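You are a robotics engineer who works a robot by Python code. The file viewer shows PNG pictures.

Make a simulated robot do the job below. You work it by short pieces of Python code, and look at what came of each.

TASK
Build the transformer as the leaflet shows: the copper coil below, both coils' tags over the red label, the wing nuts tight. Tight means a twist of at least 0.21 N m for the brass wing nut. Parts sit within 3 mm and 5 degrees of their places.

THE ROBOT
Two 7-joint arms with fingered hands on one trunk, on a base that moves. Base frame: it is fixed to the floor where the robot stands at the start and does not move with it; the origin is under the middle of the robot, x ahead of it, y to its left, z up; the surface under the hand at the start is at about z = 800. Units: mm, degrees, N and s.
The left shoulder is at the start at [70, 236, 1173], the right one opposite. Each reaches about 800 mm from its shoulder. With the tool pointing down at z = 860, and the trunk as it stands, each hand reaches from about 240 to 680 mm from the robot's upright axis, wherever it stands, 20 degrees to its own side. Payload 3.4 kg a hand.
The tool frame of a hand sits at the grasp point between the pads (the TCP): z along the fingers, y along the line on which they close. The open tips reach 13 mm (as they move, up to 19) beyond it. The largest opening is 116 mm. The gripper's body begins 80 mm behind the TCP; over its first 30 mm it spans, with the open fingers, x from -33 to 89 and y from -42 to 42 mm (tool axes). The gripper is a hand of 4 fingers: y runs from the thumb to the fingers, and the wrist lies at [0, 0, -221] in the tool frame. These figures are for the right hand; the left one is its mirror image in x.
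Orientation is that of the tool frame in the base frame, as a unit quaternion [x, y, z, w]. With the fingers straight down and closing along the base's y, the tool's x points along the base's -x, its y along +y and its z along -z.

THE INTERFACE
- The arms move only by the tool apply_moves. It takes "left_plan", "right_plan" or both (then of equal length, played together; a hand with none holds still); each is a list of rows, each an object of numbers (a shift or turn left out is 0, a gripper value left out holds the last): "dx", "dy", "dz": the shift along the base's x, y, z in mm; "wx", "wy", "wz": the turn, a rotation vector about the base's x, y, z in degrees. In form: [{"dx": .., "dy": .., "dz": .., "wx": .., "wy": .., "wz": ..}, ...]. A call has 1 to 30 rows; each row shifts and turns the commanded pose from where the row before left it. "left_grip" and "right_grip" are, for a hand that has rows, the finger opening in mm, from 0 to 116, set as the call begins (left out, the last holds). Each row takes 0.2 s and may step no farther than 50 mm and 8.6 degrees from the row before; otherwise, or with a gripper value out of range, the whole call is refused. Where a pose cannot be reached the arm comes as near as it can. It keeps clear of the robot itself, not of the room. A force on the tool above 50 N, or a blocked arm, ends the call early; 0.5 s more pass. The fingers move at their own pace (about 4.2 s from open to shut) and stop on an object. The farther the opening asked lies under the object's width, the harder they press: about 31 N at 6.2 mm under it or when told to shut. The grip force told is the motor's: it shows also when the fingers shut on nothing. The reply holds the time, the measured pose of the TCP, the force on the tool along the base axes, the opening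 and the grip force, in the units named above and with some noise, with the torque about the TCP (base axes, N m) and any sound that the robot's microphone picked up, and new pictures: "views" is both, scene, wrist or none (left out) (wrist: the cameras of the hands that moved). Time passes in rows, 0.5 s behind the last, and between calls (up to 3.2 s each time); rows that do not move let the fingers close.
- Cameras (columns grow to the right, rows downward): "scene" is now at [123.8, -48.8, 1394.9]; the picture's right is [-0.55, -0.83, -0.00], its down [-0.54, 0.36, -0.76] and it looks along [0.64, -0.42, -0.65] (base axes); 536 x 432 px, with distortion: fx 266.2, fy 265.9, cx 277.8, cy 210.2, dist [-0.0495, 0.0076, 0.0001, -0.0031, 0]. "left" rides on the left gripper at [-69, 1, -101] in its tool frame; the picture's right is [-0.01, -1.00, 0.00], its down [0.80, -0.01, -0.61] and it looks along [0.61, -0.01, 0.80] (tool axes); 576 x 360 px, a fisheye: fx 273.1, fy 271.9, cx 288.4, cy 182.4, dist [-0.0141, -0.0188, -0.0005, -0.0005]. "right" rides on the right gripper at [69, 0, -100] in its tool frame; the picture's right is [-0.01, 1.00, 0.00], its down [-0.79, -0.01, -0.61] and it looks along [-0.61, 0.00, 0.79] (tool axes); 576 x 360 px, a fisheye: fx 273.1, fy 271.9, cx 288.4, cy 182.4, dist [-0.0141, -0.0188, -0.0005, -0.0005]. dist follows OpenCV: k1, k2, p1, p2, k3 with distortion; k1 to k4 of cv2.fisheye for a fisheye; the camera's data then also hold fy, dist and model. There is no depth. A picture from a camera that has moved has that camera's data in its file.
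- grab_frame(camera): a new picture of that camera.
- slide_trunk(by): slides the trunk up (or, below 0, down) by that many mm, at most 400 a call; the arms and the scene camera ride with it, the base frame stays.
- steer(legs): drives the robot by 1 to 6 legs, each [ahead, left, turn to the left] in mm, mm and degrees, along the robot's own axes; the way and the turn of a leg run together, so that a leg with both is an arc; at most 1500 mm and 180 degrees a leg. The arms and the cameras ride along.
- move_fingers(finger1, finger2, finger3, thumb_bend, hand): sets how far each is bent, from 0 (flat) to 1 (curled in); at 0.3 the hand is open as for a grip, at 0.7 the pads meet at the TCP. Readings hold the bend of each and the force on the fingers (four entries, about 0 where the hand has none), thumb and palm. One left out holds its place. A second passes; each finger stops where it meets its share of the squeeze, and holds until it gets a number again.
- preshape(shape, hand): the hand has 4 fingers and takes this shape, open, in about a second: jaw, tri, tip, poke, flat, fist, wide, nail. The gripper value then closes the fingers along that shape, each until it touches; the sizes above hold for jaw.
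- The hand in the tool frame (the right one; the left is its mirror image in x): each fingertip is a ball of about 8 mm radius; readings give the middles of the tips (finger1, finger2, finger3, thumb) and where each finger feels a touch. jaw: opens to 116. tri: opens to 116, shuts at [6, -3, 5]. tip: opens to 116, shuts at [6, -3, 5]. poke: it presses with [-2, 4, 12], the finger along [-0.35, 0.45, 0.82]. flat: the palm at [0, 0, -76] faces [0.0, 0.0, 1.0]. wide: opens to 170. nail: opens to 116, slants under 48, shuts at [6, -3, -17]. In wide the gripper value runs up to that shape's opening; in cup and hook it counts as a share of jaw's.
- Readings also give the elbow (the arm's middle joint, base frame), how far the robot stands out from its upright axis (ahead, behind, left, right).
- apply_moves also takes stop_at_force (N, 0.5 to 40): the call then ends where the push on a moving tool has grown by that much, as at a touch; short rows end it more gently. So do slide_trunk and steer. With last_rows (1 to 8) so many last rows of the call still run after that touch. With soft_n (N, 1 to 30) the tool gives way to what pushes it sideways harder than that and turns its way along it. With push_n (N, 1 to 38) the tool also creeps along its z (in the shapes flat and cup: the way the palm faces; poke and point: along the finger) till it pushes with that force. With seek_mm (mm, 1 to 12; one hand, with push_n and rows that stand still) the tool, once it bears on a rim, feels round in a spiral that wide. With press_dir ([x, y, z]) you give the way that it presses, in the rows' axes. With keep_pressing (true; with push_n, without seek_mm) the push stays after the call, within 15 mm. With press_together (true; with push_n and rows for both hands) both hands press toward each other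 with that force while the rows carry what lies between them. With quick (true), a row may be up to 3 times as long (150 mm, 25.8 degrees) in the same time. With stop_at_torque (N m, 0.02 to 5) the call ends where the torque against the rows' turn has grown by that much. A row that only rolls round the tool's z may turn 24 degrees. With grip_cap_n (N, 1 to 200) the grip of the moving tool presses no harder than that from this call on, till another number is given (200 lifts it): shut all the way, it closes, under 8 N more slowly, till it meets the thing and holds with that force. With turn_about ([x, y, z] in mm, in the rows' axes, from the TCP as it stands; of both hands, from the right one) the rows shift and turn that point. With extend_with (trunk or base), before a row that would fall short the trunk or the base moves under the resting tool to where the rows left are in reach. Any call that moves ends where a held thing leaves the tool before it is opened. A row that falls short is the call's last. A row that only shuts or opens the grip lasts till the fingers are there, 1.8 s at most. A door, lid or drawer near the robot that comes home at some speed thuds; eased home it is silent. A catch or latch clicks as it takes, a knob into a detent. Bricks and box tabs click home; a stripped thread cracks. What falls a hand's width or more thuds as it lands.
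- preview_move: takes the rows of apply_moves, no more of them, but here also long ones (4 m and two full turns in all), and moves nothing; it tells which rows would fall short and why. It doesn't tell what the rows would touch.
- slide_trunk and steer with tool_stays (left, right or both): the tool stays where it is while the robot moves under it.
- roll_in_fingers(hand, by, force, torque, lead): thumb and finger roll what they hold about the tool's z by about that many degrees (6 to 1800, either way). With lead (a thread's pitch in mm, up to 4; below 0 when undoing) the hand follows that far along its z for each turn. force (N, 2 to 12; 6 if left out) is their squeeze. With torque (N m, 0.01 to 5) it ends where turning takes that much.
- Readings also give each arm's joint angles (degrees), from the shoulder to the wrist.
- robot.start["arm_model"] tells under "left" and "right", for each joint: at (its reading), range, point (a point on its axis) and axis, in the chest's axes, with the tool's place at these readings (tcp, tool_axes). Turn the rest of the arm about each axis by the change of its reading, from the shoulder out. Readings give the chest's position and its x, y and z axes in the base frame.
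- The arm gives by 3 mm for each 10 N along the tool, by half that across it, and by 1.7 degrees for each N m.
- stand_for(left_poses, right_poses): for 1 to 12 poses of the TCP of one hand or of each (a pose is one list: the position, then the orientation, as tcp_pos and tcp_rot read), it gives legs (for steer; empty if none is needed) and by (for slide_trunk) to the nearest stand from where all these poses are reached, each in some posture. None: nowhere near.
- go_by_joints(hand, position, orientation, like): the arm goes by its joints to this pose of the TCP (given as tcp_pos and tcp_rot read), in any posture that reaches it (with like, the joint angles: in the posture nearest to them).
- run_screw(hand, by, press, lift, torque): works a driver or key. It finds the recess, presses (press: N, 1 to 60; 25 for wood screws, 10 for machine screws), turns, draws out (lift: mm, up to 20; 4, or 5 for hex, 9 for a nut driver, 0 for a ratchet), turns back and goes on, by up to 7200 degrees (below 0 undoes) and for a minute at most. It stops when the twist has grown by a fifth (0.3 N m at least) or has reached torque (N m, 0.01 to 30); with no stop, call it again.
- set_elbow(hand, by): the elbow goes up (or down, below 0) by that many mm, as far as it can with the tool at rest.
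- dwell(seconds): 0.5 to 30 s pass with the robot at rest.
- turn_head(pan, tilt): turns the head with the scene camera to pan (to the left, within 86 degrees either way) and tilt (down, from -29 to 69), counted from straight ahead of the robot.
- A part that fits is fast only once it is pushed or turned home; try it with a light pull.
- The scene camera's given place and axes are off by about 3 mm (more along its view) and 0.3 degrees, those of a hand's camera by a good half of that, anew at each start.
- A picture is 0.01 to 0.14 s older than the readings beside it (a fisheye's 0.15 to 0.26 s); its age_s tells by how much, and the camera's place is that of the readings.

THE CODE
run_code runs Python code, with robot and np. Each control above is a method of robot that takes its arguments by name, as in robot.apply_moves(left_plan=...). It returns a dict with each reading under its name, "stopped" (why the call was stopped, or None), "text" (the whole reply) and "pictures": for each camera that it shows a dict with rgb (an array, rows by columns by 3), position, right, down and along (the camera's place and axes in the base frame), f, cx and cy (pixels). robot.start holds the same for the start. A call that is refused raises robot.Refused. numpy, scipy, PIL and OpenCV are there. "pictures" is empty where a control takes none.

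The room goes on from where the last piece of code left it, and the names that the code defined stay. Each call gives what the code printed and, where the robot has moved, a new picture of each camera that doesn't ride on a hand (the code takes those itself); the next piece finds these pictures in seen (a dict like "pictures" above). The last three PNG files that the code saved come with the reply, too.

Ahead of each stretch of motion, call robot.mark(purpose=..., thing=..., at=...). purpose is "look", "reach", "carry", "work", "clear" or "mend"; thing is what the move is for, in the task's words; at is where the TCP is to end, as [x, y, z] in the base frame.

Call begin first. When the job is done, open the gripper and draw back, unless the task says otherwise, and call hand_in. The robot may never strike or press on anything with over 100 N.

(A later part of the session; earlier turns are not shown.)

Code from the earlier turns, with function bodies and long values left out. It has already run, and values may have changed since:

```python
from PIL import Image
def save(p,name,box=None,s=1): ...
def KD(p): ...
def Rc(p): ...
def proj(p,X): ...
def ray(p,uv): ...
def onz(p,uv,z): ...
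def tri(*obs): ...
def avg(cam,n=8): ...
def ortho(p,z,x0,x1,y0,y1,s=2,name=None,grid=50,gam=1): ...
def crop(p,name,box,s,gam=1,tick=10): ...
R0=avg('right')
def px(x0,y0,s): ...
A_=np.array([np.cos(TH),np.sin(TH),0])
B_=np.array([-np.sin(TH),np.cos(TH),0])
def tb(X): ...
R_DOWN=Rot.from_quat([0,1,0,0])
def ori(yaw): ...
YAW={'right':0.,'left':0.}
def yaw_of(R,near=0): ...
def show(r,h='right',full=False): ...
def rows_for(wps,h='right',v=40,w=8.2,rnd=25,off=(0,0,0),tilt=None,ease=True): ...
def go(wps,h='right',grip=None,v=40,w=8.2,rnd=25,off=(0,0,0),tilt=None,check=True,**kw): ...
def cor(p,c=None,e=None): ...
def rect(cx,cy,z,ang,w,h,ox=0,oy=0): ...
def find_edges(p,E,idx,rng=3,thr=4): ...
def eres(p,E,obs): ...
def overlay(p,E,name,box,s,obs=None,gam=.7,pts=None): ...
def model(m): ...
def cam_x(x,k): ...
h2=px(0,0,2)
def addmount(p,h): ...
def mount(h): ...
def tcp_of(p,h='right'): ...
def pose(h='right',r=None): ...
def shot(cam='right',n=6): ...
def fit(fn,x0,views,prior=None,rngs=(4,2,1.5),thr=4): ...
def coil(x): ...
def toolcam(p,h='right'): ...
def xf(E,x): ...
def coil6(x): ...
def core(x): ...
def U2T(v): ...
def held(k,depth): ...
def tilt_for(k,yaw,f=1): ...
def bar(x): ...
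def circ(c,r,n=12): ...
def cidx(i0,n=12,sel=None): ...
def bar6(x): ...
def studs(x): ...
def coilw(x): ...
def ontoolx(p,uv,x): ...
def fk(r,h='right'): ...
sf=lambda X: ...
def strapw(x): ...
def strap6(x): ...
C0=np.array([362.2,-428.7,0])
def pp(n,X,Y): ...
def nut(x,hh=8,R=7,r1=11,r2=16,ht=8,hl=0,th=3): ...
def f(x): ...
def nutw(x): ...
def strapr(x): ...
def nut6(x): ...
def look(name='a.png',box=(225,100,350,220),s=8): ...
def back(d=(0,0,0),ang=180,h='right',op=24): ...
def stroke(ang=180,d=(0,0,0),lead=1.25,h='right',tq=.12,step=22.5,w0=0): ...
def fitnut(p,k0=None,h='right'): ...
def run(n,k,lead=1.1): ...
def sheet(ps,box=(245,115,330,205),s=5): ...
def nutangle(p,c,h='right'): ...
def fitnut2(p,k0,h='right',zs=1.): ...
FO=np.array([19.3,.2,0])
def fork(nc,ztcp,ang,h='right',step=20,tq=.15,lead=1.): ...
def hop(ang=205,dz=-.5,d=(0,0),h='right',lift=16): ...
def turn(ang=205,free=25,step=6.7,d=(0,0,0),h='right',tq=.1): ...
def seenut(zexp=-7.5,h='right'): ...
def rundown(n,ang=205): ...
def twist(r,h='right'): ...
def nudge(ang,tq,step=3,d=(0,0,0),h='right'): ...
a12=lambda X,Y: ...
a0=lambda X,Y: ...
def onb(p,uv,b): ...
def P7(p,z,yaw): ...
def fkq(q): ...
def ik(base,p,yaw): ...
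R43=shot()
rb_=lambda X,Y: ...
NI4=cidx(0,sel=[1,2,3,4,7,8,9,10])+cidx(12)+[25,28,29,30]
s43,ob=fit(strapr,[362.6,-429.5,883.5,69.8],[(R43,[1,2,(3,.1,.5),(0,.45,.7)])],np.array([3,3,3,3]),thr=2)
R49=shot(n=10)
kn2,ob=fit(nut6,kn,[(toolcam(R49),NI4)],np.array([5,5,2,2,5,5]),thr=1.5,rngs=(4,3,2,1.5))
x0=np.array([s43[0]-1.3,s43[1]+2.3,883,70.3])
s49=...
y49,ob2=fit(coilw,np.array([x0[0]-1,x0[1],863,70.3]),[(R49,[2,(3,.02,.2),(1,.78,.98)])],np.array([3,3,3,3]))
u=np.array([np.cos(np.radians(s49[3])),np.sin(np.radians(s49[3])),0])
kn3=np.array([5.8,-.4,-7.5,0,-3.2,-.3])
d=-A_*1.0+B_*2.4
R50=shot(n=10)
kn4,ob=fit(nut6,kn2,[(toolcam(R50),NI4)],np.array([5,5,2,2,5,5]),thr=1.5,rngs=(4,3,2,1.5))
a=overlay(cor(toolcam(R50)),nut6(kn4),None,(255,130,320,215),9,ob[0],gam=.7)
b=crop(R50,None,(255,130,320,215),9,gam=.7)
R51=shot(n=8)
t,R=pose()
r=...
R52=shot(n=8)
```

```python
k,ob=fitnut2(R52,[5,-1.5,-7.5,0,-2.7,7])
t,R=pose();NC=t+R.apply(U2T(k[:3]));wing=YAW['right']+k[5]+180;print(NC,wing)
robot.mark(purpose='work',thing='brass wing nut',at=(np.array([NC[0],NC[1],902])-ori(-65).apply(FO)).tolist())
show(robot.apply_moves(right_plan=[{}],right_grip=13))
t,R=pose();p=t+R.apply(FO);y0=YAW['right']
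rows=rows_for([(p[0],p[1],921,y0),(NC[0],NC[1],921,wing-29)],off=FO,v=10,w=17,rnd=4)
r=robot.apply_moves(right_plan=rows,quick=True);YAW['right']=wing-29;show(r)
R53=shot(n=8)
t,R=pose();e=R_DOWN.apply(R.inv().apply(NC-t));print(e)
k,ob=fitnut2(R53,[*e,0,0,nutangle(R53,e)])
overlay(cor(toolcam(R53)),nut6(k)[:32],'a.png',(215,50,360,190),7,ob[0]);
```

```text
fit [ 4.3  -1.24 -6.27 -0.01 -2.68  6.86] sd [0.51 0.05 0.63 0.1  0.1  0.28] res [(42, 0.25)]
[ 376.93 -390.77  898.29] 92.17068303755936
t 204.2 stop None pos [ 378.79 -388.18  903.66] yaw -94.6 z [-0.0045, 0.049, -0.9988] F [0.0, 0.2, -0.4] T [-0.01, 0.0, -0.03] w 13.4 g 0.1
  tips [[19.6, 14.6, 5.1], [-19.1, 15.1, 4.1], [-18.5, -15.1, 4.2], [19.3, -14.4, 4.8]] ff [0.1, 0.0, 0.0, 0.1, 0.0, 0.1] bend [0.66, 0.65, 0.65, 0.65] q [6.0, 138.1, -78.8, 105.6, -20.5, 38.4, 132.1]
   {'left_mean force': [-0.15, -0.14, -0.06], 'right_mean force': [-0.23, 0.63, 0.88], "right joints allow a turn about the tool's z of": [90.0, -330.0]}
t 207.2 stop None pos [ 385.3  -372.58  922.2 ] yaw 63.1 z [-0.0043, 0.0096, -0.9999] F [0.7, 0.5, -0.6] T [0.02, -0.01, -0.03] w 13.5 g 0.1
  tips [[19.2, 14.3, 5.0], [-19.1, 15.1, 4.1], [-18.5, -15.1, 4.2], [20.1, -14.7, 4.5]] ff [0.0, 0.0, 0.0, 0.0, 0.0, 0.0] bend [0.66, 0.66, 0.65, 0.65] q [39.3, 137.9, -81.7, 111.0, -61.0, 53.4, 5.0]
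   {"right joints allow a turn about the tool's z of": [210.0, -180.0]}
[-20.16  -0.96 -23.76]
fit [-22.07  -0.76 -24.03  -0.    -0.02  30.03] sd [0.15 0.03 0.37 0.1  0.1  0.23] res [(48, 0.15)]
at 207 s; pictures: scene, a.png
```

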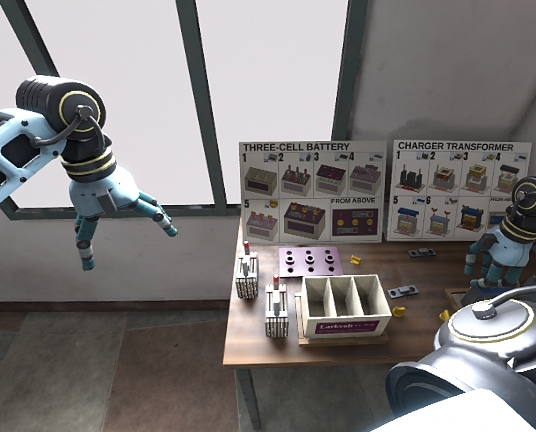

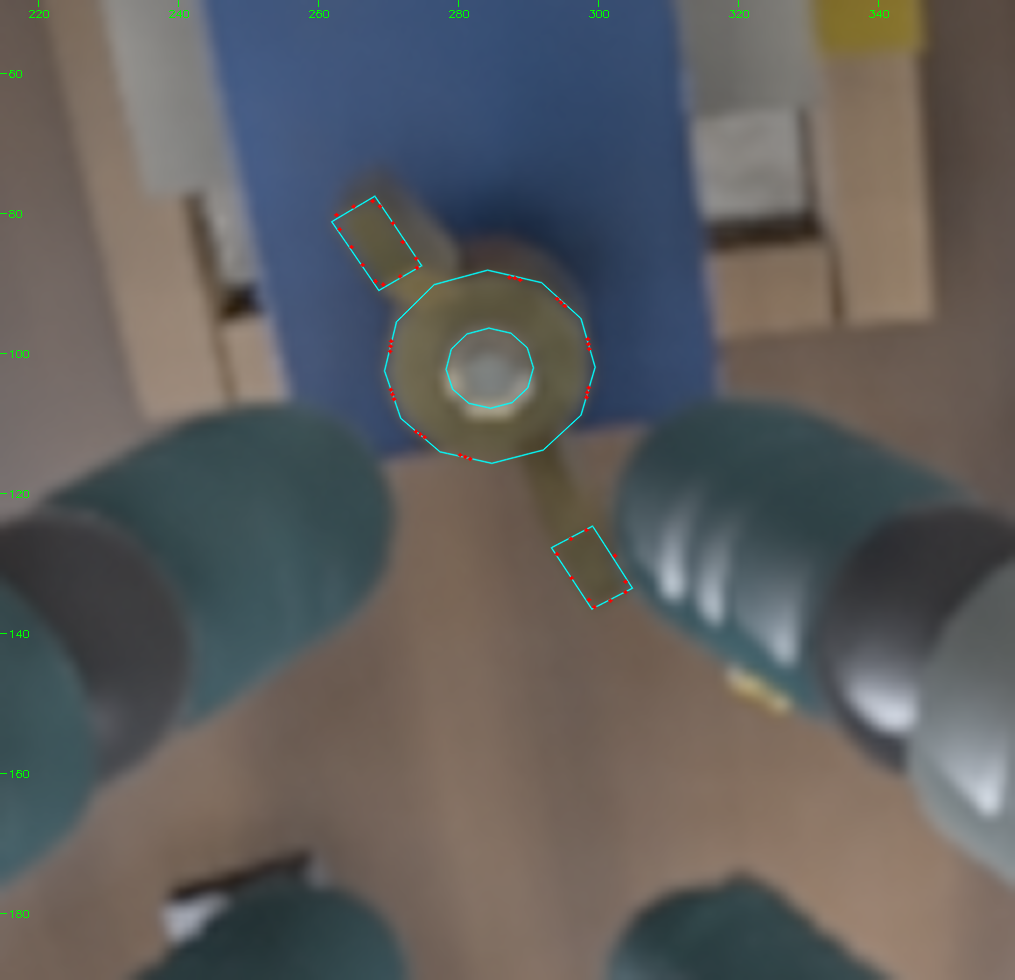

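```python
t,R=pose();NC=t+R.apply(U2T(k[:3]));print(NC)
def qturn(ang=205,d=(0,0,0),pre=None,tq=.13,h='right',step=14):
    t,R=pose(h);ta=R.apply(FO);n=int(np.ceil((ang-16)/step))
    rows=(pre or [])+[dict(wz=-8,dx=d[0],dy=d[1],dz=d[2])]+[dict(wz=-(ang-16)/n)]*n+[dict(wz=-8)]
    y=YAW[h];r=robot.apply_moves(**{h+'_plan':rows},turn_about=ta.tolist(),stop_at_torque=tq,quick=True);YAW[h]=y-ang/2;show(r,h);return r
d=np.array([NC[0],NC[1],NC[2]+7.5])-(t+R.apply(FO));d[:2]*=.85
SH=[]
r=qturn(125,pre=[dict(dx=d[0],dy=d[1],dz=d[2]*.25),dict(dz=d[2]*.35),dict(dz=d[2]*.3),dict(dz=d[2]*.1)]);k,ok=seenut(-7.5)
def rundown2(n,fast=True):
    for i in range(n):
        r=hop(205,-.5)
        if r['stopped']: return 'hop stopped'
        k,ok=seenut(-7.5)
        if not(ok and 15<k[5]<45 and abs(k[0]+19.3)<2.5 and abs(k[1])<2 and -10<k[2]<-5): return 'check'
        t,R=pose();d=R.apply([(-k[0]-19.3)*.4,(k[1]-.2)*.4,0])
        r=qturn(205,d=d) if fast else turn(205,20,d=d,tq=.13)
        k,ok=seenut(-7.5)
        if r['stopped']: return 'stopped'
        ff=r['right_finger forces']
        if ff[0]+ff[4]>7 or not 45<k[5]<62: return 'check2'
    return 'more'
if not r['stopped'] and ok and 45<k[5]<62 and abs(k[0]+19.3)<2 and abs(k[1])<2: print(rundown2(2))
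sheet(SH[-6:],(245,75,330,165))
```

```text
[ 375.89 -392.37  898.  ]
t 210.6 stop None pos [ 385.6  -409.48  905.3 ] yaw -61.7 z [0.0028, 0.0038, -1.0] F [-0.3, 1.6, -1.3] T [0.02, 0.05, 0.04] w 13.3 g 0.1
  tips [[19.2, 14.3, 5.0], [-19.1, 15.1, 4.1], [-18.5, -15.1, 4.2], [20.1, -14.7, 4.5]] ff [2.1, 0.1, 0.0, 0.0, 0.4, 0.0] bend [0.65, 0.66, 0.65, 0.66] q [14.8, 135.1, -79.9, 102.0, -34.1, 40.8, 108.6]
   {'right_touch': [[12.5, 10.8, 2.5], None, None, [25.3, -10.4, 4.9]], "right joints allow a turn about the tool's z of": [120.0, -300.0]}
fit [-18.69   0.57  -9.48   0.01  -0.01  55.52] sd [0.2  0.05 0.43 0.1  0.1  0.2 ] res [(51, 0.22)]
   nut at [ 377.26 -392.72  895.86] wing -6.2
t 214.2 stop None pos [ 361.51 -381.46  904.68] yaw 143.0 z [-0.0061, -0.0022, -1.0] F [0.4, 0.0, -0.6] T [-0.02, -0.02, -0.02] w 12.8 g 0.1
  tips [[19.2, 14.3, 5.0], [-19.1, 15.1, 4.1], [-18.5, -15.1, 4.2], [18.5, -13.5, 5.4]] ff [0.1, 0.0, 0.1, 0.1, 0.0, 0.0] bend [0.65, 0.66, 0.65, 0.66] q [53.7, 138.5, -90.2, 111.5, -71.9, 58.2, -73.2]
   {"right joints allow a turn about the tool's z of": [320.0, -100.0]}
fit [-19.36   0.07  -8.09   0.71   0.02  30.68] sd [0.2  0.08 0.46 0.52 0.1  0.17] res [(51, 0.31)]
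   nut at [ 376.87 -393.2   896.52] wing 173.7
t 218.0 stop None pos [ 384.37 -408.86  905.39] yaw -61.8 z [0.0015, 0.0016, -1.0] F [0.0, 0.8, -0.3] T [0.02, -0.04, 0.01] w 11.9 g 0.0
  tips [[19.2, 14.3, 5.0], [-19.1, 15.1, 4.1], [-18.5, -15.1, 4.2], [18.1, -13.4, 4.4]] ff [2.6, 0.0, 0.0, 0.0, 0.6, 0.0] bend [0.65, 0.66, 0.65, 0.66] q [18.1, 134.8, -80.5, 102.1, -38.1, 42.0, 111.5]
   {'right_touch': [[12.4, 10.1, 4.5], None, None, [23.0, -9.1, 6.1]], "right joints allow a turn about the tool's z of": [120.0, -300.0]}
fit [-19.03   0.46  -9.05   0.03  -0.03  54.8 ] sd [0.21 0.06 0.44 0.1  0.1  0.19] res [(49, 0.22)]
   nut at [ 375.8  -392.1   896.13] wing -7.0
t 221.7 stop None pos [ 360.28 -380.61  903.94] yaw 143.0 z [-0.0072, -0.0025, -1.0] F [-0.2, -0.3, 0.6] T [-0.04, -0.02, 0.0] w 13.1 g 0.0
  tips [[19.2, 13.7, 3.9], [-19.1, 15.1, 4.1], [-18.5, -15.1, 4.2], [19.4, -15.4, 5.1]] ff [0.0, 0.0, 0.0, 0.0, 0.1, 0.0] bend [0.66, 0.66, 0.65, 0.66] q [55.6, 138.3, -90.9, 111.5, -73.4, 59.1, -72.6]
   {"right joints allow a turn about the tool's z of": [320.0, -100.0]}
fit [-19.17  -0.39  -7.95   0.24   0.02  29.01] sd [0.22 0.05 0.42 0.33 0.1  0.2 ] res [(50, 0.29)]
   nut at [ 375.77 -391.86  895.91] wing 172.0
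t 225.5 stop None pos [ 384.59 -408.75  904.83] yaw -62.0 z [0.0095, 0.0005, -1.0] F [-0.3, 3.4, 0.0] T [0.05, -0.01, 0.04] w 13.0 g 0.1
  tips [[18.7, 15.4, 5.0], [-19.1, 15.1, 4.1], [-18.5, -15.1, 4.2], [18.1, -13.7, 5.2]] ff [2.8, 0.1, 0.1, 0.0, 0.2, 0.0] bend [0.65, 0.66, 0.65, 0.66] q [22.1, 134.4, -81.7, 102.2, -42.1, 43.1, 114.0]
   {'right_touch': [[12.8, 10.7, 4.9], None, None, None], "right joints allow a turn about the tool's z of": [120.0, -300.0]}
fit [-18.23   0.47 -10.3    0.    -0.01  55.08] sd [0.23 0.06 0.49 0.1  0.1  0.19] res [(48, 0.15)]
   nut at [ 376.54 -392.43  894.43] wing -6.9
more
at 225 s; pictures: scene, a.png
```

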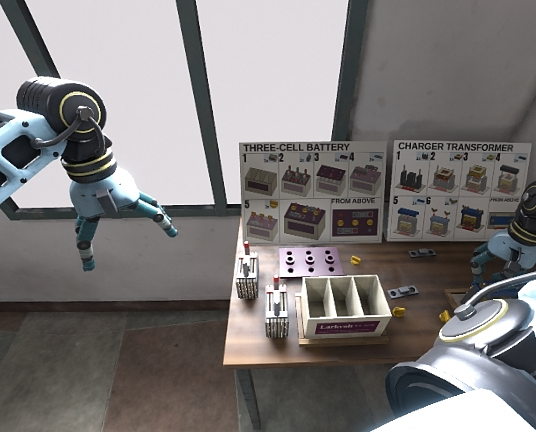

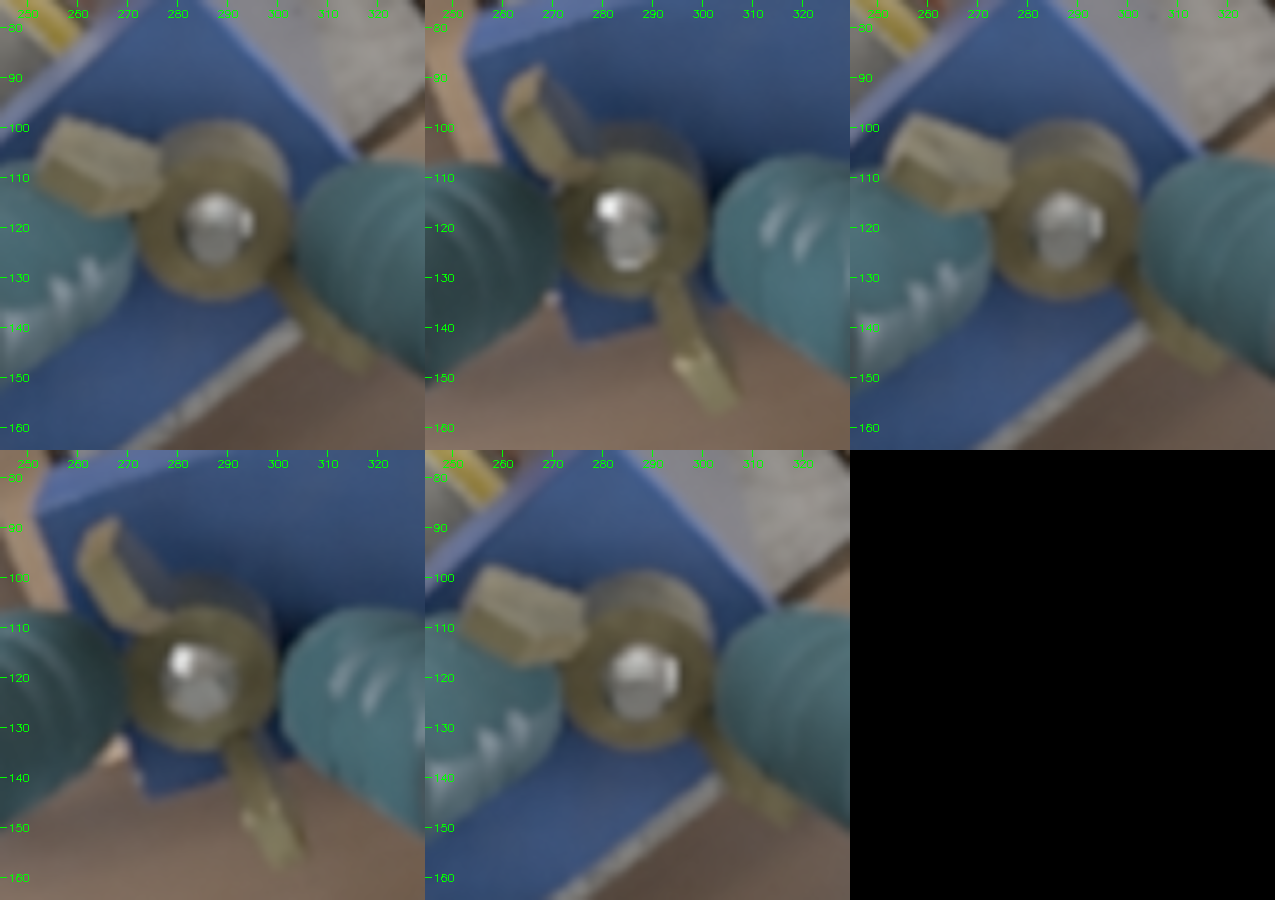

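```python
def rundown2(n,fast=True):
    for i in range(n):
        r=hop(205,-.8 if pose()[0][2]>901.8 else -.2)
        if r['stopped']: return 'hop stopped'
        k,ok=seenut(-7.5)
        if not(ok and 15<k[5]<45 and abs(k[0]+19.3)<2.5 and abs(k[1])<2 and -10<k[2]<-5): return 'check'
        t,R=pose();d=R.apply([(-k[0]-19.3)*.4,(k[1]-.2)*.6,0])
        r=qturn(205,d=d) if fast else turn(205,20,d=d,step=8.3,tq=.16)
        k,ok=seenut(-7.5)
        if r['stopped']: return 'stopped'
        ff=r['right_finger forces']
        if ff[0]+ff[4]>6.5 or not 45<k[5]<62: return 'check2'
    return 'more'
SH=[];w=rundown2(3);print(w)
if w=='more': w=rundown2(3,False);print(w)
sheet(SH[-6:],(245,75,330,165))
```

```text
t 229.2 stop None pos [ 359.79 -380.88  903.56] yaw 142.7 z [-0.0073, -0.0039, -1.0] F [0.2, -0.6, 0.1] T [0.01, -0.01, 0.04] w 14.0 g 0.1
  tips [[18.7, 15.4, 5.0], [-19.1, 15.1, 4.1], [-18.5, -15.1, 4.2], [17.5, -15.3, 5.1]] ff [0.1, 0.0, 0.1, 0.0, 0.2, 0.0] bend [0.65, 0.66, 0.65, 0.65] q [57.1, 138.4, -91.3, 111.7, -74.6, 60.1, -71.7]
   {"right joints allow a turn about the tool's z of": [320.0, -100.0]}
fit [-20.78   0.22  -6.28   0.04   0.01  29.02] sd [0.2  0.04 0.41 0.11 0.1  0.16] res [(49, 0.2)]
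   nut at [ 376.13 -393.68  897.21] wing 171.7
t 232.9 stop None pos [ 386.05 -408.67  902.81] yaw -62.2 z [0.005, 0.0029, -1.0] F [0.9, 3.4, -1.0] T [-0.04, 0.0, 0.03] w 14.3 g 0.1
  tips [[19.7, 14.1, 4.2], [-19.1, 15.1, 4.1], [-18.5, -15.1, 4.2], [19.1, -14.7, 4.2]] ff [2.6, 0.0, 0.1, 0.1, 0.2, 0.0] bend [0.66, 0.66, 0.65, 0.65] q [24.7, 133.6, -82.1, 101.9, -45.4, 44.5, 116.5]
   {'right_touch': [[14.5, 9.9, 3.5], None, None, None], "right joints allow a turn about the tool's z of": [120.0, -300.0]}
fit [-19.54  -0.12  -7.99  -0.01  -0.02  53.24] sd [0.18 0.05 0.36 0.1  0.1  0.17] res [(51, 0.2)]
   nut at [ 376.88 -391.41  894.83] wing -9.0
t 236.7 stop None pos [ 361.16 -381.76  902.64] yaw 142.7 z [-0.0078, -0.005, -1.0] F [-0.4, -0.2, -0.2] T [0.01, 0.06, -0.01] w 14.2 g 0.0
  tips [[19.1, 14.2, 5.3], [-19.1, 15.1, 4.1], [-18.5, -15.1, 4.2], [19.1, -14.7, 4.2]] ff [0.0, 0.0, 0.0, 0.0, 0.0, 0.1] bend [0.66, 0.66, 0.65, 0.65] q [58.7, 138.3, -91.8, 111.5, -75.6, 61.0, -71.4]
   {"right joints allow a turn about the tool's z of": [320.0, -100.0]}
fit [-19.32  -0.73  -7.14   0.16  -0.    28.1 ] sd [0.17 0.05 0.36 0.23 0.1  0.17] res [(51, 0.23)]
   nut at [ 376.91 -392.94  895.43] wing 170.8
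t 240.4 stop None pos [ 385.54 -410.5   902.91] yaw -62.6 z [0.0067, 0.0035, -1.0] F [-0.3, 2.0, -0.1] T [0.01, 0.0, -0.01] w 13.4 g 0.0
  tips [[19.1, 14.2, 5.3], [-19.1, 15.1, 4.1], [-18.5, -15.1, 4.2], [18.8, -14.3, 4.8]] ff [2.6, 0.0, 0.1, 0.0, 0.1, 0.1] bend [0.66, 0.66, 0.65, 0.65] q [29.5, 133.2, -83.3, 101.7, -49.8, 46.7, 119.3]
   {'right_touch': [[14.0, 9.8, 4.8], None, None, None], "right joints allow a turn about the tool's z of": [120.0, -300.0]}
fit [-18.53  -0.04 -10.98  -0.03   0.01  52.17] sd [0.22 0.05 0.49 0.1  0.1  0.16] res [(46, 0.1)]
   nut at [ 377.05 -394.03  891.95] wing -10.4
t 244.0 stop None pos [ 362.46 -381.58  902.72] yaw 142.7 z [-0.0088, -0.0021, -1.0] F [0.5, -0.4, 0.6] T [-0.02, 0.03, -0.02] w 13.8 g 0.0
  tips [[18.7, 13.7, 4.4], [-19.1, 15.1, 4.1], [-18.5, -15.1, 4.2], [18.8, -14.3, 4.8]] ff [0.4, 0.0, 0.1, 0.0, 0.0, 0.0] bend [0.66, 0.66, 0.65, 0.65] q [59.5, 138.0, -92.0, 111.3, -75.9, 61.4, -71.3]
   {'right_touch': [[19.2, 6.3, 7.0], None, None, None], "right joints allow a turn about the tool's z of": [320.0, -100.0]}
fit [-18.88   0.48  -7.57  -0.    -0.    26.23] sd [0.19 0.04 0.39 0.1  0.1  0.15] res [(53, 0.22)]
   nut at [ 377.11 -393.42  895.05] wing 168.9
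t 247.8 stop None pos [ 387.02 -410.46  900.83] yaw -62.4 z [0.0069, 0.0036, -1.0] F [-0.4, 2.2, -0.3] T [0.0, -0.01, -0.01] w 13.6 g 0.1
  tips [[18.7, 13.7, 4.4], [-19.1, 15.1, 4.1], [-18.5, -15.1, 4.2], [17.3, -13.7, 4.9]] ff [2.7, 0.0, 0.1, 0.0, 0.7, 0.1] bend [0.66, 0.66, 0.65, 0.66] q [33.0, 132.8, -84.1, 101.8, -53.2, 48.2, 121.2]
   {'right_touch': [[13.6, 9.6, 3.7], None, None, [20.0, -6.9, 6.4]], "right joints allow a turn about the tool's z of": [120.0, -300.0]}
fit [-19.62  -0.07  -7.45   0.03  -0.    54.23] sd [0.19 0.06 0.39 0.11 0.1  0.17] res [(47, 0.22)]
   nut at [ 377.91 -393.07  893.39] wing -8.1
more
t 251.5 stop None pos [ 360.8  -382.71  902.3 ] yaw 142.8 z [-0.0038, -0.0037, -1.0] F [0.6, -0.6, 1.4] T [-0.02, -0.01, 0.01] w 13.6 g 0.1
  tips [[19.7, 14.8, 3.2], [-19.1, 15.1, 4.1], [-18.5, -15.1, 4.2], [17.3, -13.7, 4.9]] ff [0.1, 0.0, 0.0, 0.0, 0.3, 0.0] bend [0.65, 0.66, 0.65, 0.66] q [61.9, 138.4, -92.6, 111.4, -77.4, 62.9, -71.1]
   {'right_touch': [None, None, None, [17.4, -7.0, 7.2]], "right joints allow a turn about the tool's z of": [320.0, -100.0]}
fit [-18.54  -0.39  -9.88  -0.    -0.02  27.66] sd [0.21 0.04 0.46 0.1  0.1  0.16] res [(49, 0.23)]
   nut at [ 375.75 -393.65  892.4 ] wing 170.4
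t 257.2 stop None pos [ 385.15 -408.92  900.97] yaw -62.1 z [0.004, 0.0034, -1.0] F [0.0, 0.5, 0.6] T [0.04, -0.01, 0.02] w 13.7 g 0.1
  tips [[19.6, 13.7, 5.4], [-19.1, 15.1, 4.1], [-18.5, -15.1, 4.2], [19.3, -14.6, 4.6]] ff [1.7, 0.0, 0.1, 0.0, 1.2, 0.1] bend [0.66, 0.66, 0.65, 0.65] q [36.4, 132.7, -84.8, 102.0, -56.3, 50.2, 122.6]
   {'right_touch': [[13.0, 11.0, 5.1], None, None, [23.6, -10.1, 5.0]], "right joints allow a turn about the tool's z of": [120.0, -300.0]}
fit [-18.83   0.1   -8.02   0.06  -0.01  55.29] sd [0.2  0.05 0.4  0.12 0.1  0.18] res [(50, 0.2)]
   nut at [ 376.45 -392.22  892.98] wing -6.8
t 261.1 stop None pos [ 362.14 -381.77  902.33] yaw 142.5 z [-0.008, -0.0014, -1.0] F [-0.8, 0.3, -0.2] T [0.01, -0.01, 0.02] w 13.6 g 0.0
  tips [[19.4, 15.0, 4.4], [-19.1, 15.1, 4.1], [-18.5, -15.1, 4.2], [19.4, -13.7, 5.0]] ff [0.0, 0.0, 0.0, 0.0, 0.1, 0.0] bend [0.66, 0.66, 0.65, 0.65] q [63.4, 138.2, -92.8, 111.4, -78.3, 64.3, -70.5]
   {"right joints allow a turn about the tool's z of": [320.0, -100.0]}
fit [-19.97   0.5   -7.52   0.03  -0.01  30.55] sd [0.16 0.05 0.34 0.11 0.1  0.16] res [(48, 0.18)]
   nut at [ 377.62 -394.32  894.7 ] wing 173.1
t 265.7 stop stopped in row 20 (right hand): the torque grew by the amount asked; the commanded pose is now the measured one pos [ 395.12 -393.28  901.45] yaw -6.7 z [-0.0016, 0.0108, -0.9999] F [-1.6, 1.0, -0.8] T [0.0, -0.03, 0.04] w 13.7 g 0.1
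  tips [[19.5, 14.6, 5.4], [-19.1, 15.1, 4.1], [-18.5, -15.1, 4.2], [17.5, -14.3, 4.9]] ff [5.9, 0.0, 0.0, 0.1, 3.6, 0.0] bend [0.65, 0.66, 0.65, 0.65] q [47.2, 131.5, -86.1, 104.0, -66.3, 56.6, 74.9]
   {'right_touch': [[14.3, 12.1, 5.6], None, None, [24.0, -12.2, 5.4]], "right joints allow a turn about the tool's z of": [170.0, -250.0], 'stopped in row 20 (right hand)': 'the torque grew by the amount asked; the commanded pose is now the measured one'}
fit [-19.05   0.53  -7.42  -0.01  -0.01  62.92] sd [0.13 0.04 0.26 0.1  0.1  0.33] res [(51, 0.27)]
   nut at [ 376.25 -390.46  894.1 ] wing 56.2
stopped
at 266 s; pictures: scene, a.png
```

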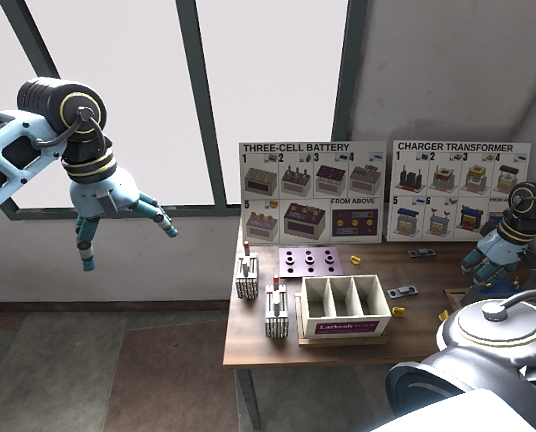

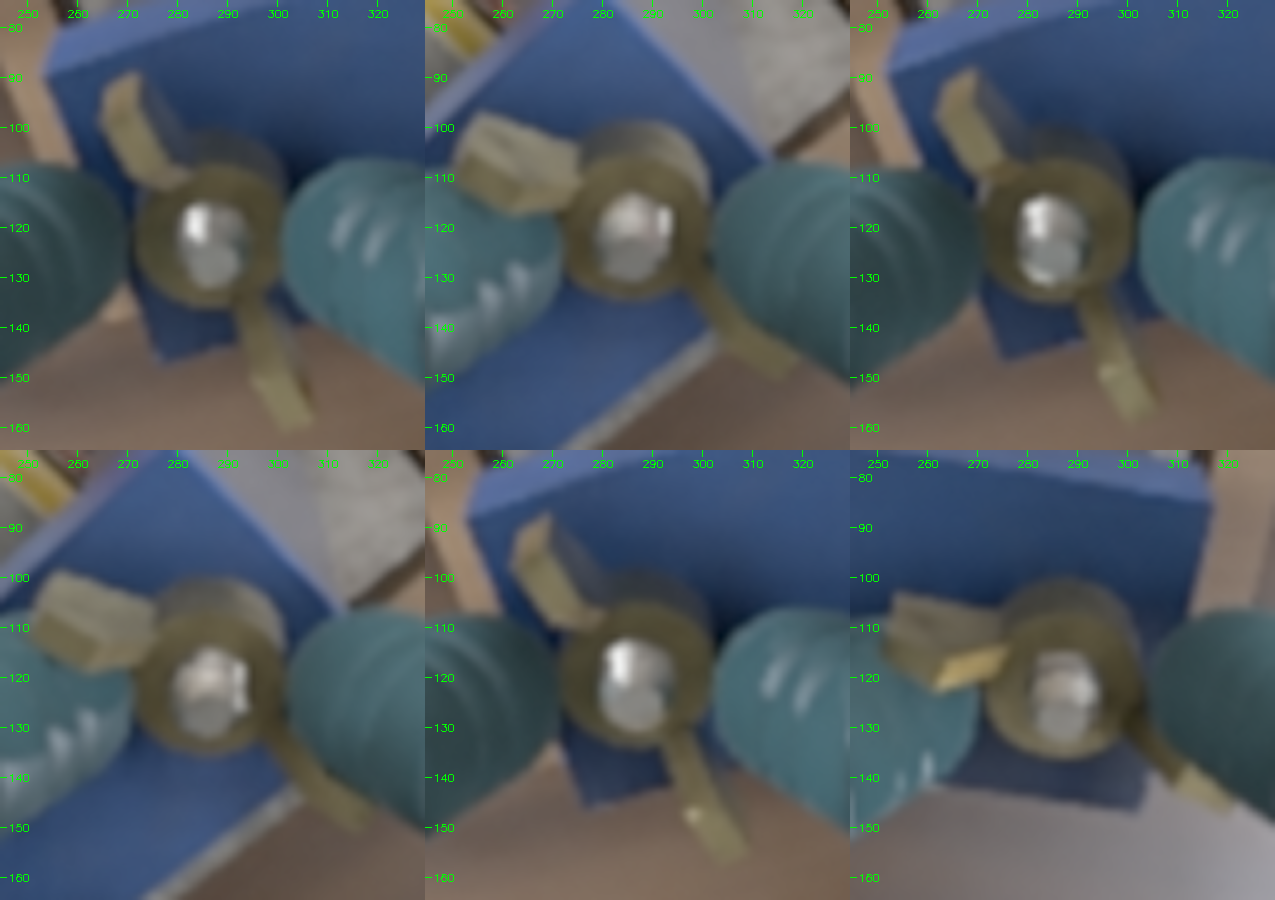

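```python
SH=[]
r=nudge(28,.26,step=3.5);k,ok=seenut(-7.5)
sheet(SH,(245,75,330,165))
```

```text
t 268.9 stop None pos [ 392.14 -403.63  902.07] yaw -33.7 z [0.0086, 0.0074, -0.9999] F [2.2, 1.4, -0.3] T [0.03, 0.01, 0.38] w 13.6 g 0.1
  tips [[19.5, 14.6, 5.4], [-19.1, 15.1, 4.1], [-18.5, -15.1, 4.2], [17.5, -14.3, 4.9]] ff [14.6, 0.0, 0.1, 0.0, 14.2, 0.0] bend [0.65, 0.66, 0.65, 0.65] q [43.6, 132.0, -85.9, 102.6, -62.4, 54.1, 98.4]
   {'right_touch': [[14.5, 12.3, 5.3], None, None, [23.3, -13.0, 5.5]], "right joints allow a turn about the tool's z of": [150.0, -270.0]}
   twist about stud 0.426, by fingers 0.374
fit [-19.04   0.61  -7.3    0.01  -0.01  59.04] sd [0.14 0.05 0.29 0.1  0.1  0.28] res [(46, 0.14)]
   nut at [ 376.71 -392.49  894.71] wing 25.3
at 269 s; pictures: scene, a.png
```

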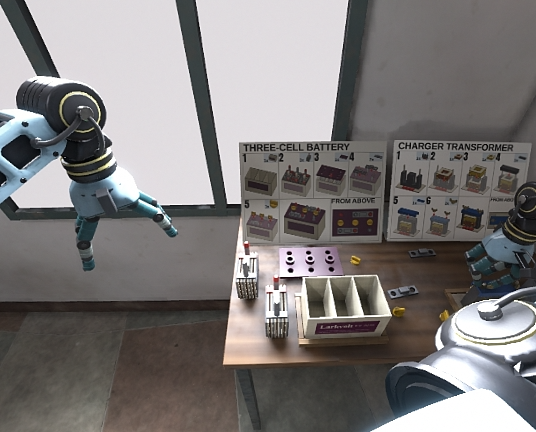

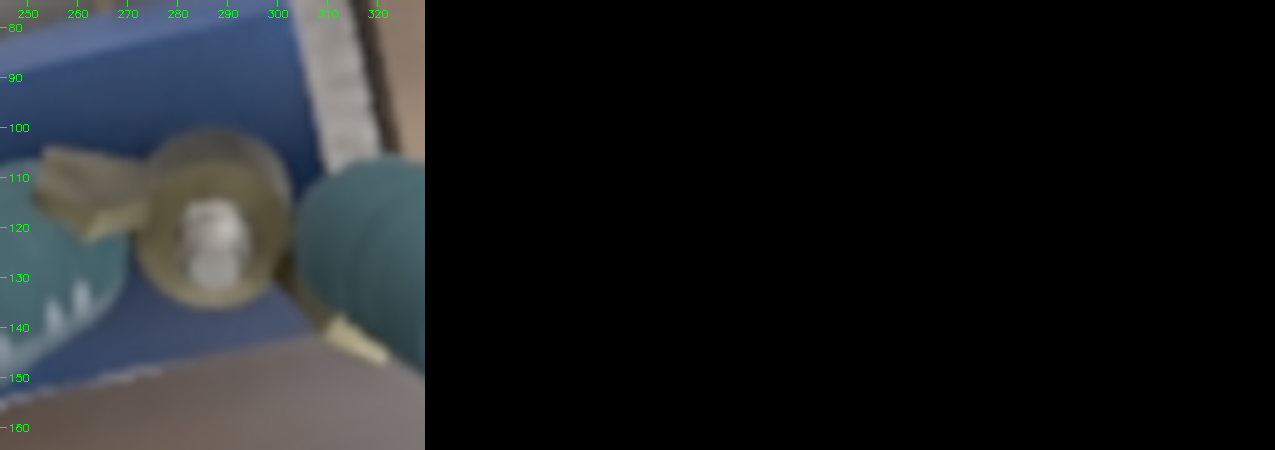

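```python
t,R=pose();p=t+R.apply(FO);g=A_*425+B_*-262
robot.mark(purpose='clear',thing='transformer',at=(np.array([g[0],g[1],1000])-ori(-20).apply(FO)).tolist())
rows=rows_for([(p[0],p[1],904,-23),(p[0],p[1],940,-20),(g[0],g[1],1000,-20)],off=FO,v=11,w=6,rnd=12)
print(len(rows),robot.preview_move(right_plan=rows)['text'].split('\n')[0])
r=robot.apply_moves(right_plan=rows,right_grip=116,grip_cap_n=200);show(r)
R60=shot(n=12);S60=shot('scene',10);L60=shot('left',10)
crop(R60,'a.png',(0,0,576,360),2,gam=.7,tick=50)
crop(R60,'b.png',(190,90,370,230),7,gam=.7);
```

```text
14 every row is in reach
t 272.2 stop None pos [ 326.36 -399.51  998.52] yaw -20.7 z [0.0008, 0.0033, -1.0] F [-0.2, 1.1, 0.5] T [-0.02, 0.0, 0.02] w 115.4 g 0.1
  tips [[18.4, 67.0, 5.0], [-19.2, 65.7, 3.6], [-20.0, -65.2, 4.9], [19.2, -66.5, 4.0]] ff [0.1, 0.1, 0.0, 0.0, 0.0, 0.0] bend [0.29, 0.3, 0.3, 0.29] q [78.8, 146.9, -81.0, 109.2, -80.1, 89.5, 85.9]
   {"right joints allow a turn about the tool's z of": [80.0, -260.0]}
at 272 s; pictures: scene, a.png, b.png
```

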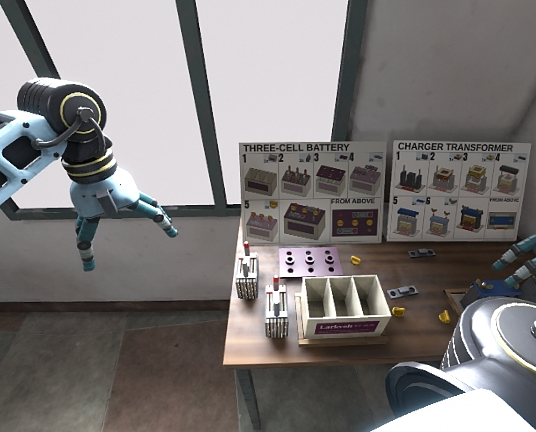

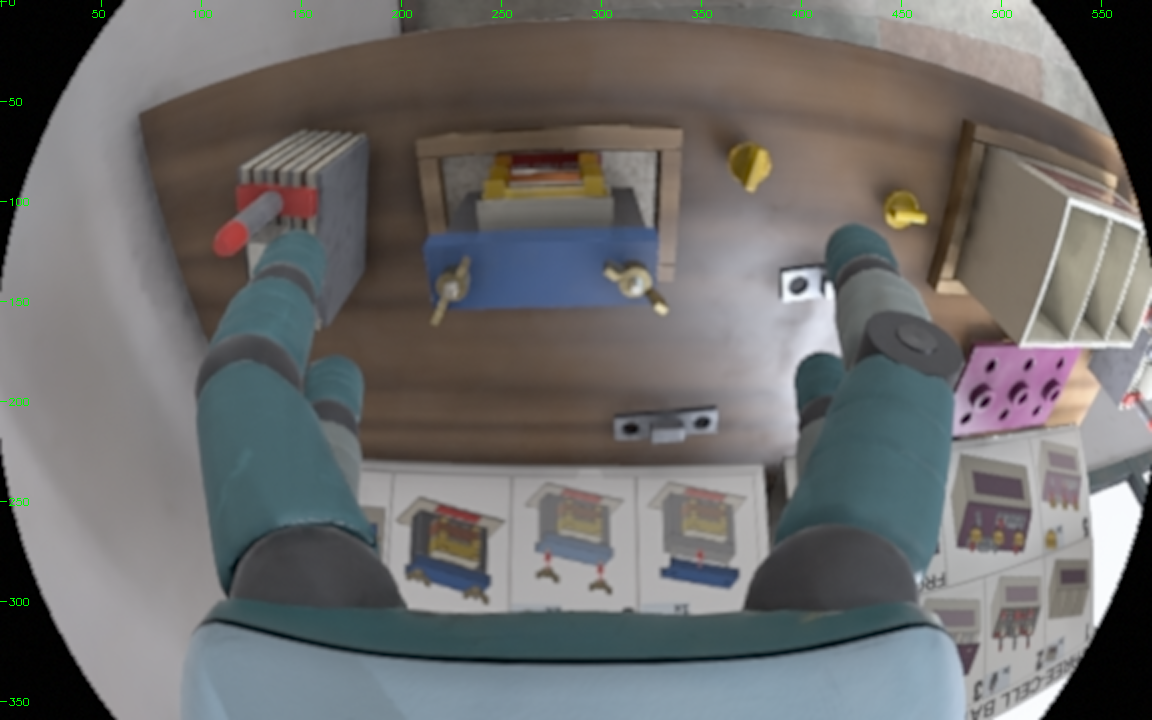

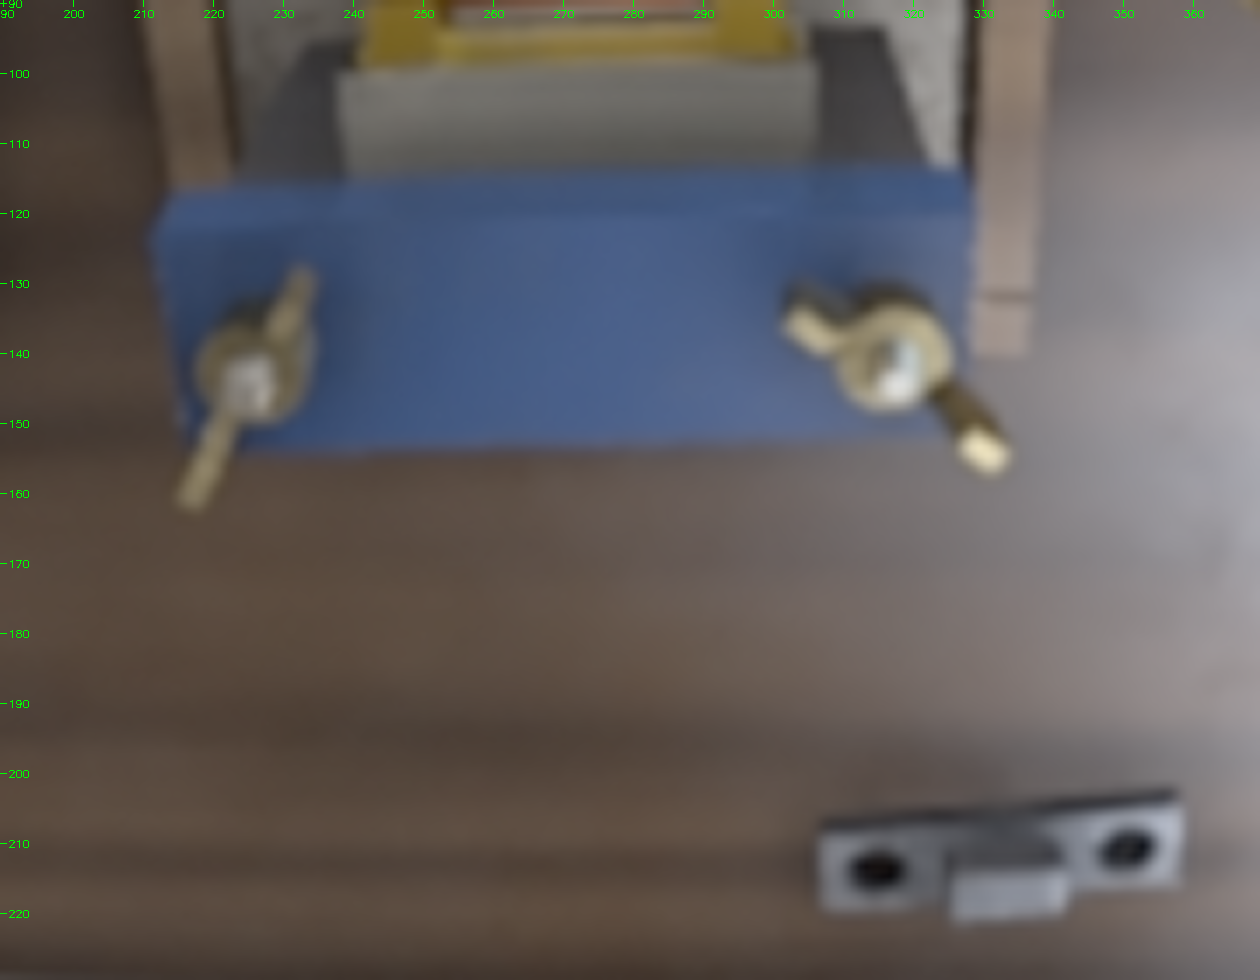

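```python
nw=lambda x:nut6(np.array([*x[:3],0,0,x[3]]))
ALLN=cidx(0)+list(range(24,32))
f7=px(190,90,7)
for nm,p,c,a,b in [('R final',R60,f7(256,370),f7(297,295),f7(196,488)),('L final',R60,f7(893,357),f7(812,330),f7(984,452)),('R after own tightening',R43,h2(653,129),h2(659,98),h2(651,172))]:
    d=onz(cor(p),a,901.5)-onz(cor(p),b,901.5);an=np.degrees(np.arctan2(d[1],d[0]))%180;print(nm,round(an,1))
    fit(nw,np.array([*onz(cor(p),c,893.5),an]),[(p,ALLN)],np.array([3,3,3,8]),thr=1.5,rngs=(2,1.5))
sf_,ob=fit(lambda x:xf(rect(0,0,0,0,104.1,34),x),np.array([362.5,-430,883.3,0,0,69.8]),[(R60,[0,1,2,3])],np.array([3,3,3,3,3,3]),thr=1,rngs=(3,2,1.5))
fit(coilw,np.array([362.5,-430,863.7,69.8]),[(R60,[(0,.25,.75),(1,.02,.2),(3,.8,.98)])],np.array([3,3,3,3]))
a=ortho(cor(R60),803,200,640,-640,-140,1.3,None,gam=.7);b=ortho(cor(R0),803,200,640,-640,-140,1.3,None,gam=.7)
Image.fromarray(np.hstack([b,a])).save('a.png')
Image.fromarray(crop(R60,None,(200,55,350,170),8,gam=.7,tick=0)[::-1,::-1]).save('b.png')
crop(S60,'c.png',(220,225,470,360),5);
```

```text
R final 127.5
fit [ 348.67 -465.74  892.77  127.4 ] sd [0.62 0.66 1.47 0.35] res [(59, 0.23)]
L final 30.8
fit [ 376.13 -391.06  894.31   31.54] sd [0.57 0.1  1.02 0.37] res [(59, 0.19)]
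R after own tightening 127.5
fit [ 353.34 -469.44  904.81  127.67] sd [0.29 0.13 1.04 0.51] res [(48, 0.38)]
fit [ 363.7  -429.89  882.51    1.2     1.91   68.65] sd [0.24 0.18 0.41 0.83 1.03 0.61] res [(44, 0.19)]
fit [ 362.75 -427.11  863.22   70.65] sd [0.28 0.26 0.82 0.54] res [(20, 0.08)]
at 272 s; pictures: a.png, b.png, c.png
```

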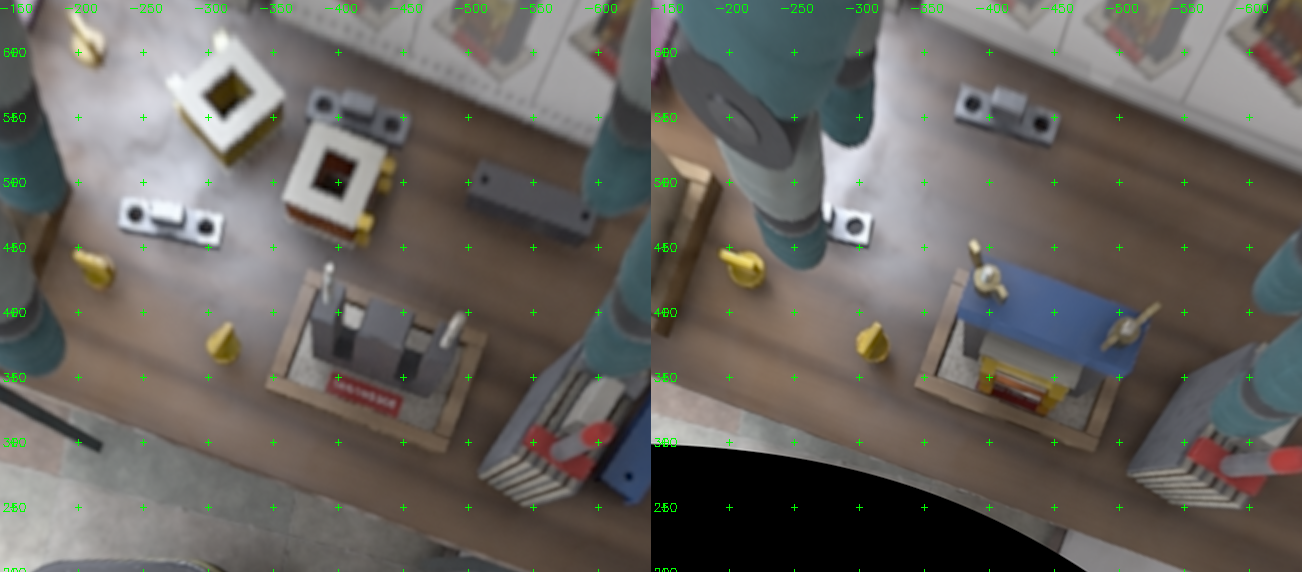

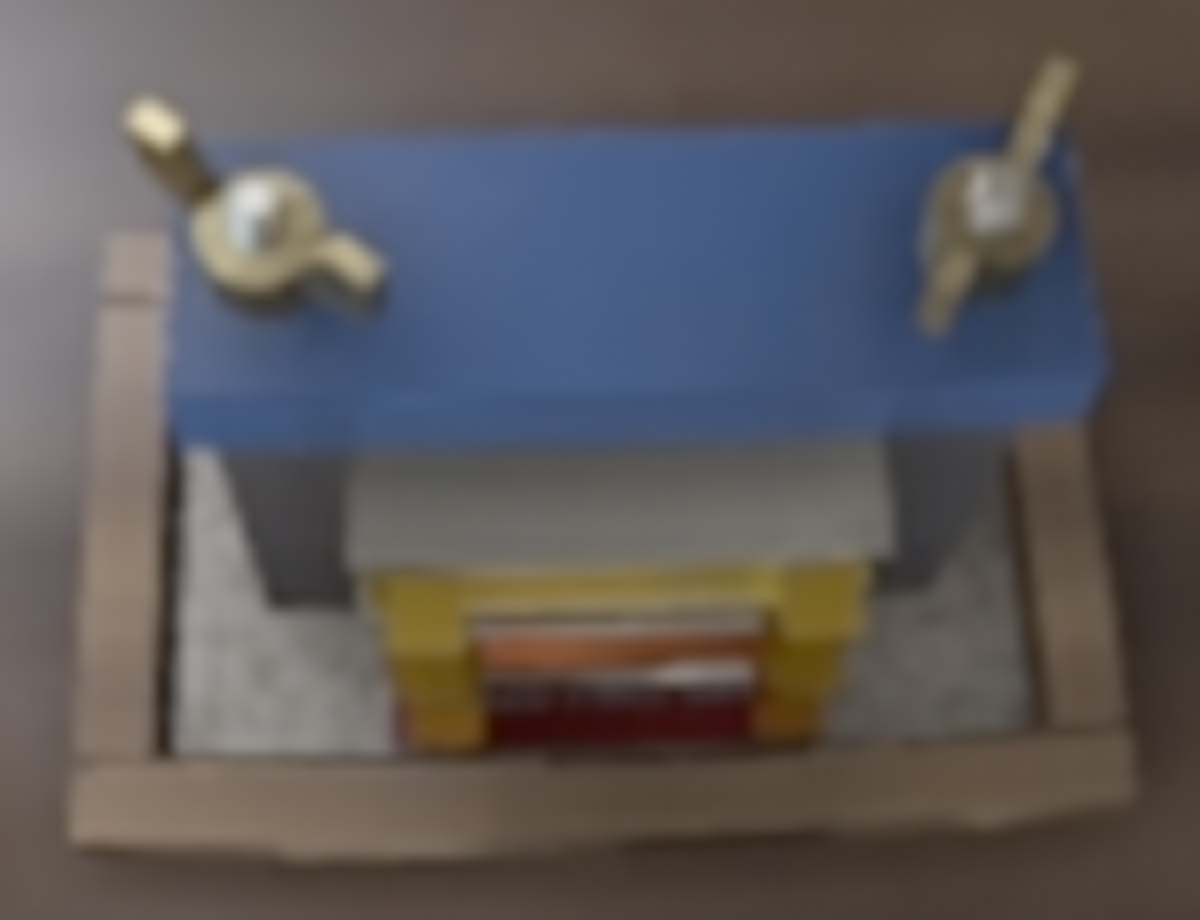

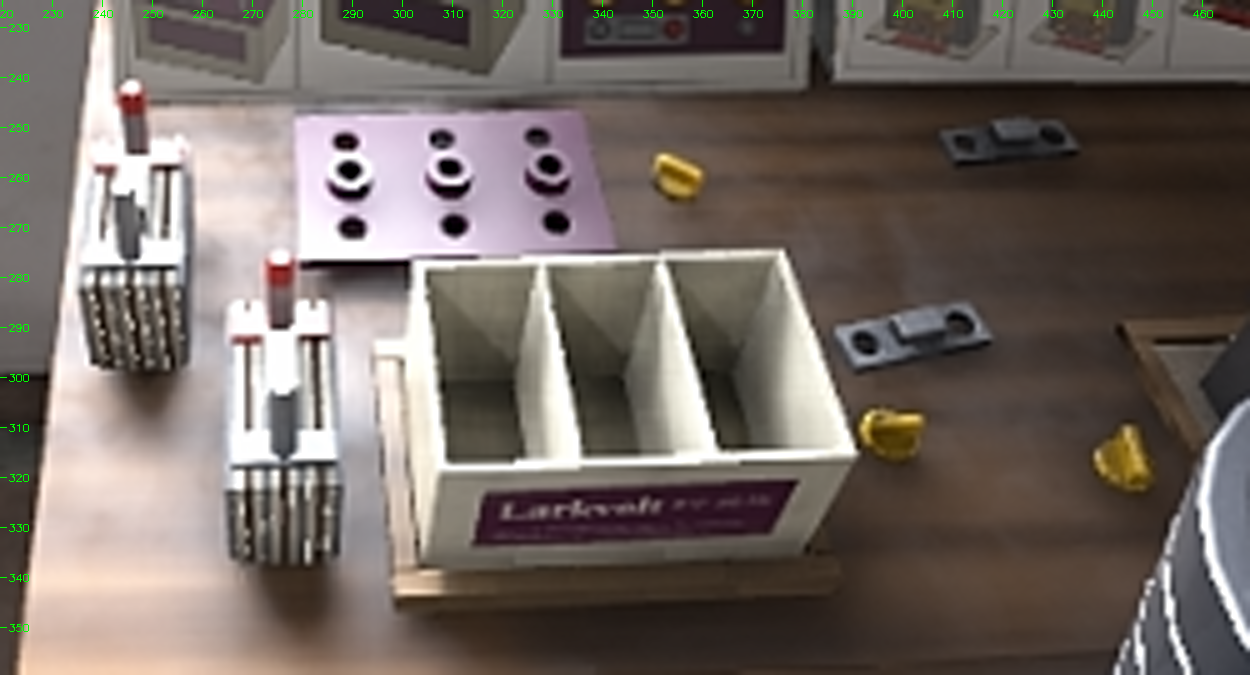

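```python
ims=[]
for a0_ in (59,65):
    k,ob=fitnut2(SH[-1],[-19,.6,-7.2,0,0,a0_],zs=.7)
    ims.append(overlay(cor(toolcam(SH[-1])),nut6(k)[:32],None,(240,90,335,160),6,ob[0]))
Image.fromarray(np.hstack(ims)).save('a.png')
```

```text
fit [-19.03   0.58  -7.39   0.01  -0.01  59.05] sd [0.14 0.05 0.3  0.1  0.1  0.29] res [(47, 0.24)]
fit [-18.99   0.6   -7.5    0.01  -0.02  64.52] sd [0.14 0.04 0.28 0.1  0.1  0.23] res [(46, 0.15)]
at 272 s; pictures: a.png
```

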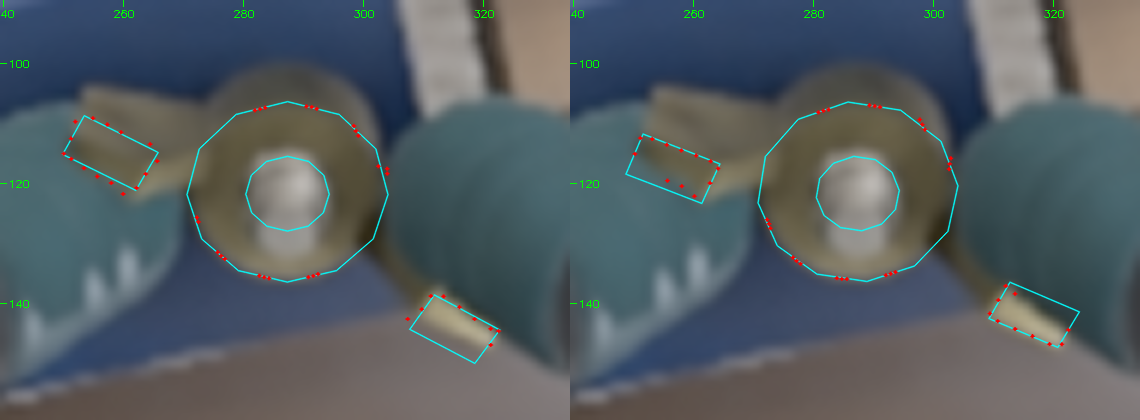

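Request:
hand_in()

```text
Handed in.
```

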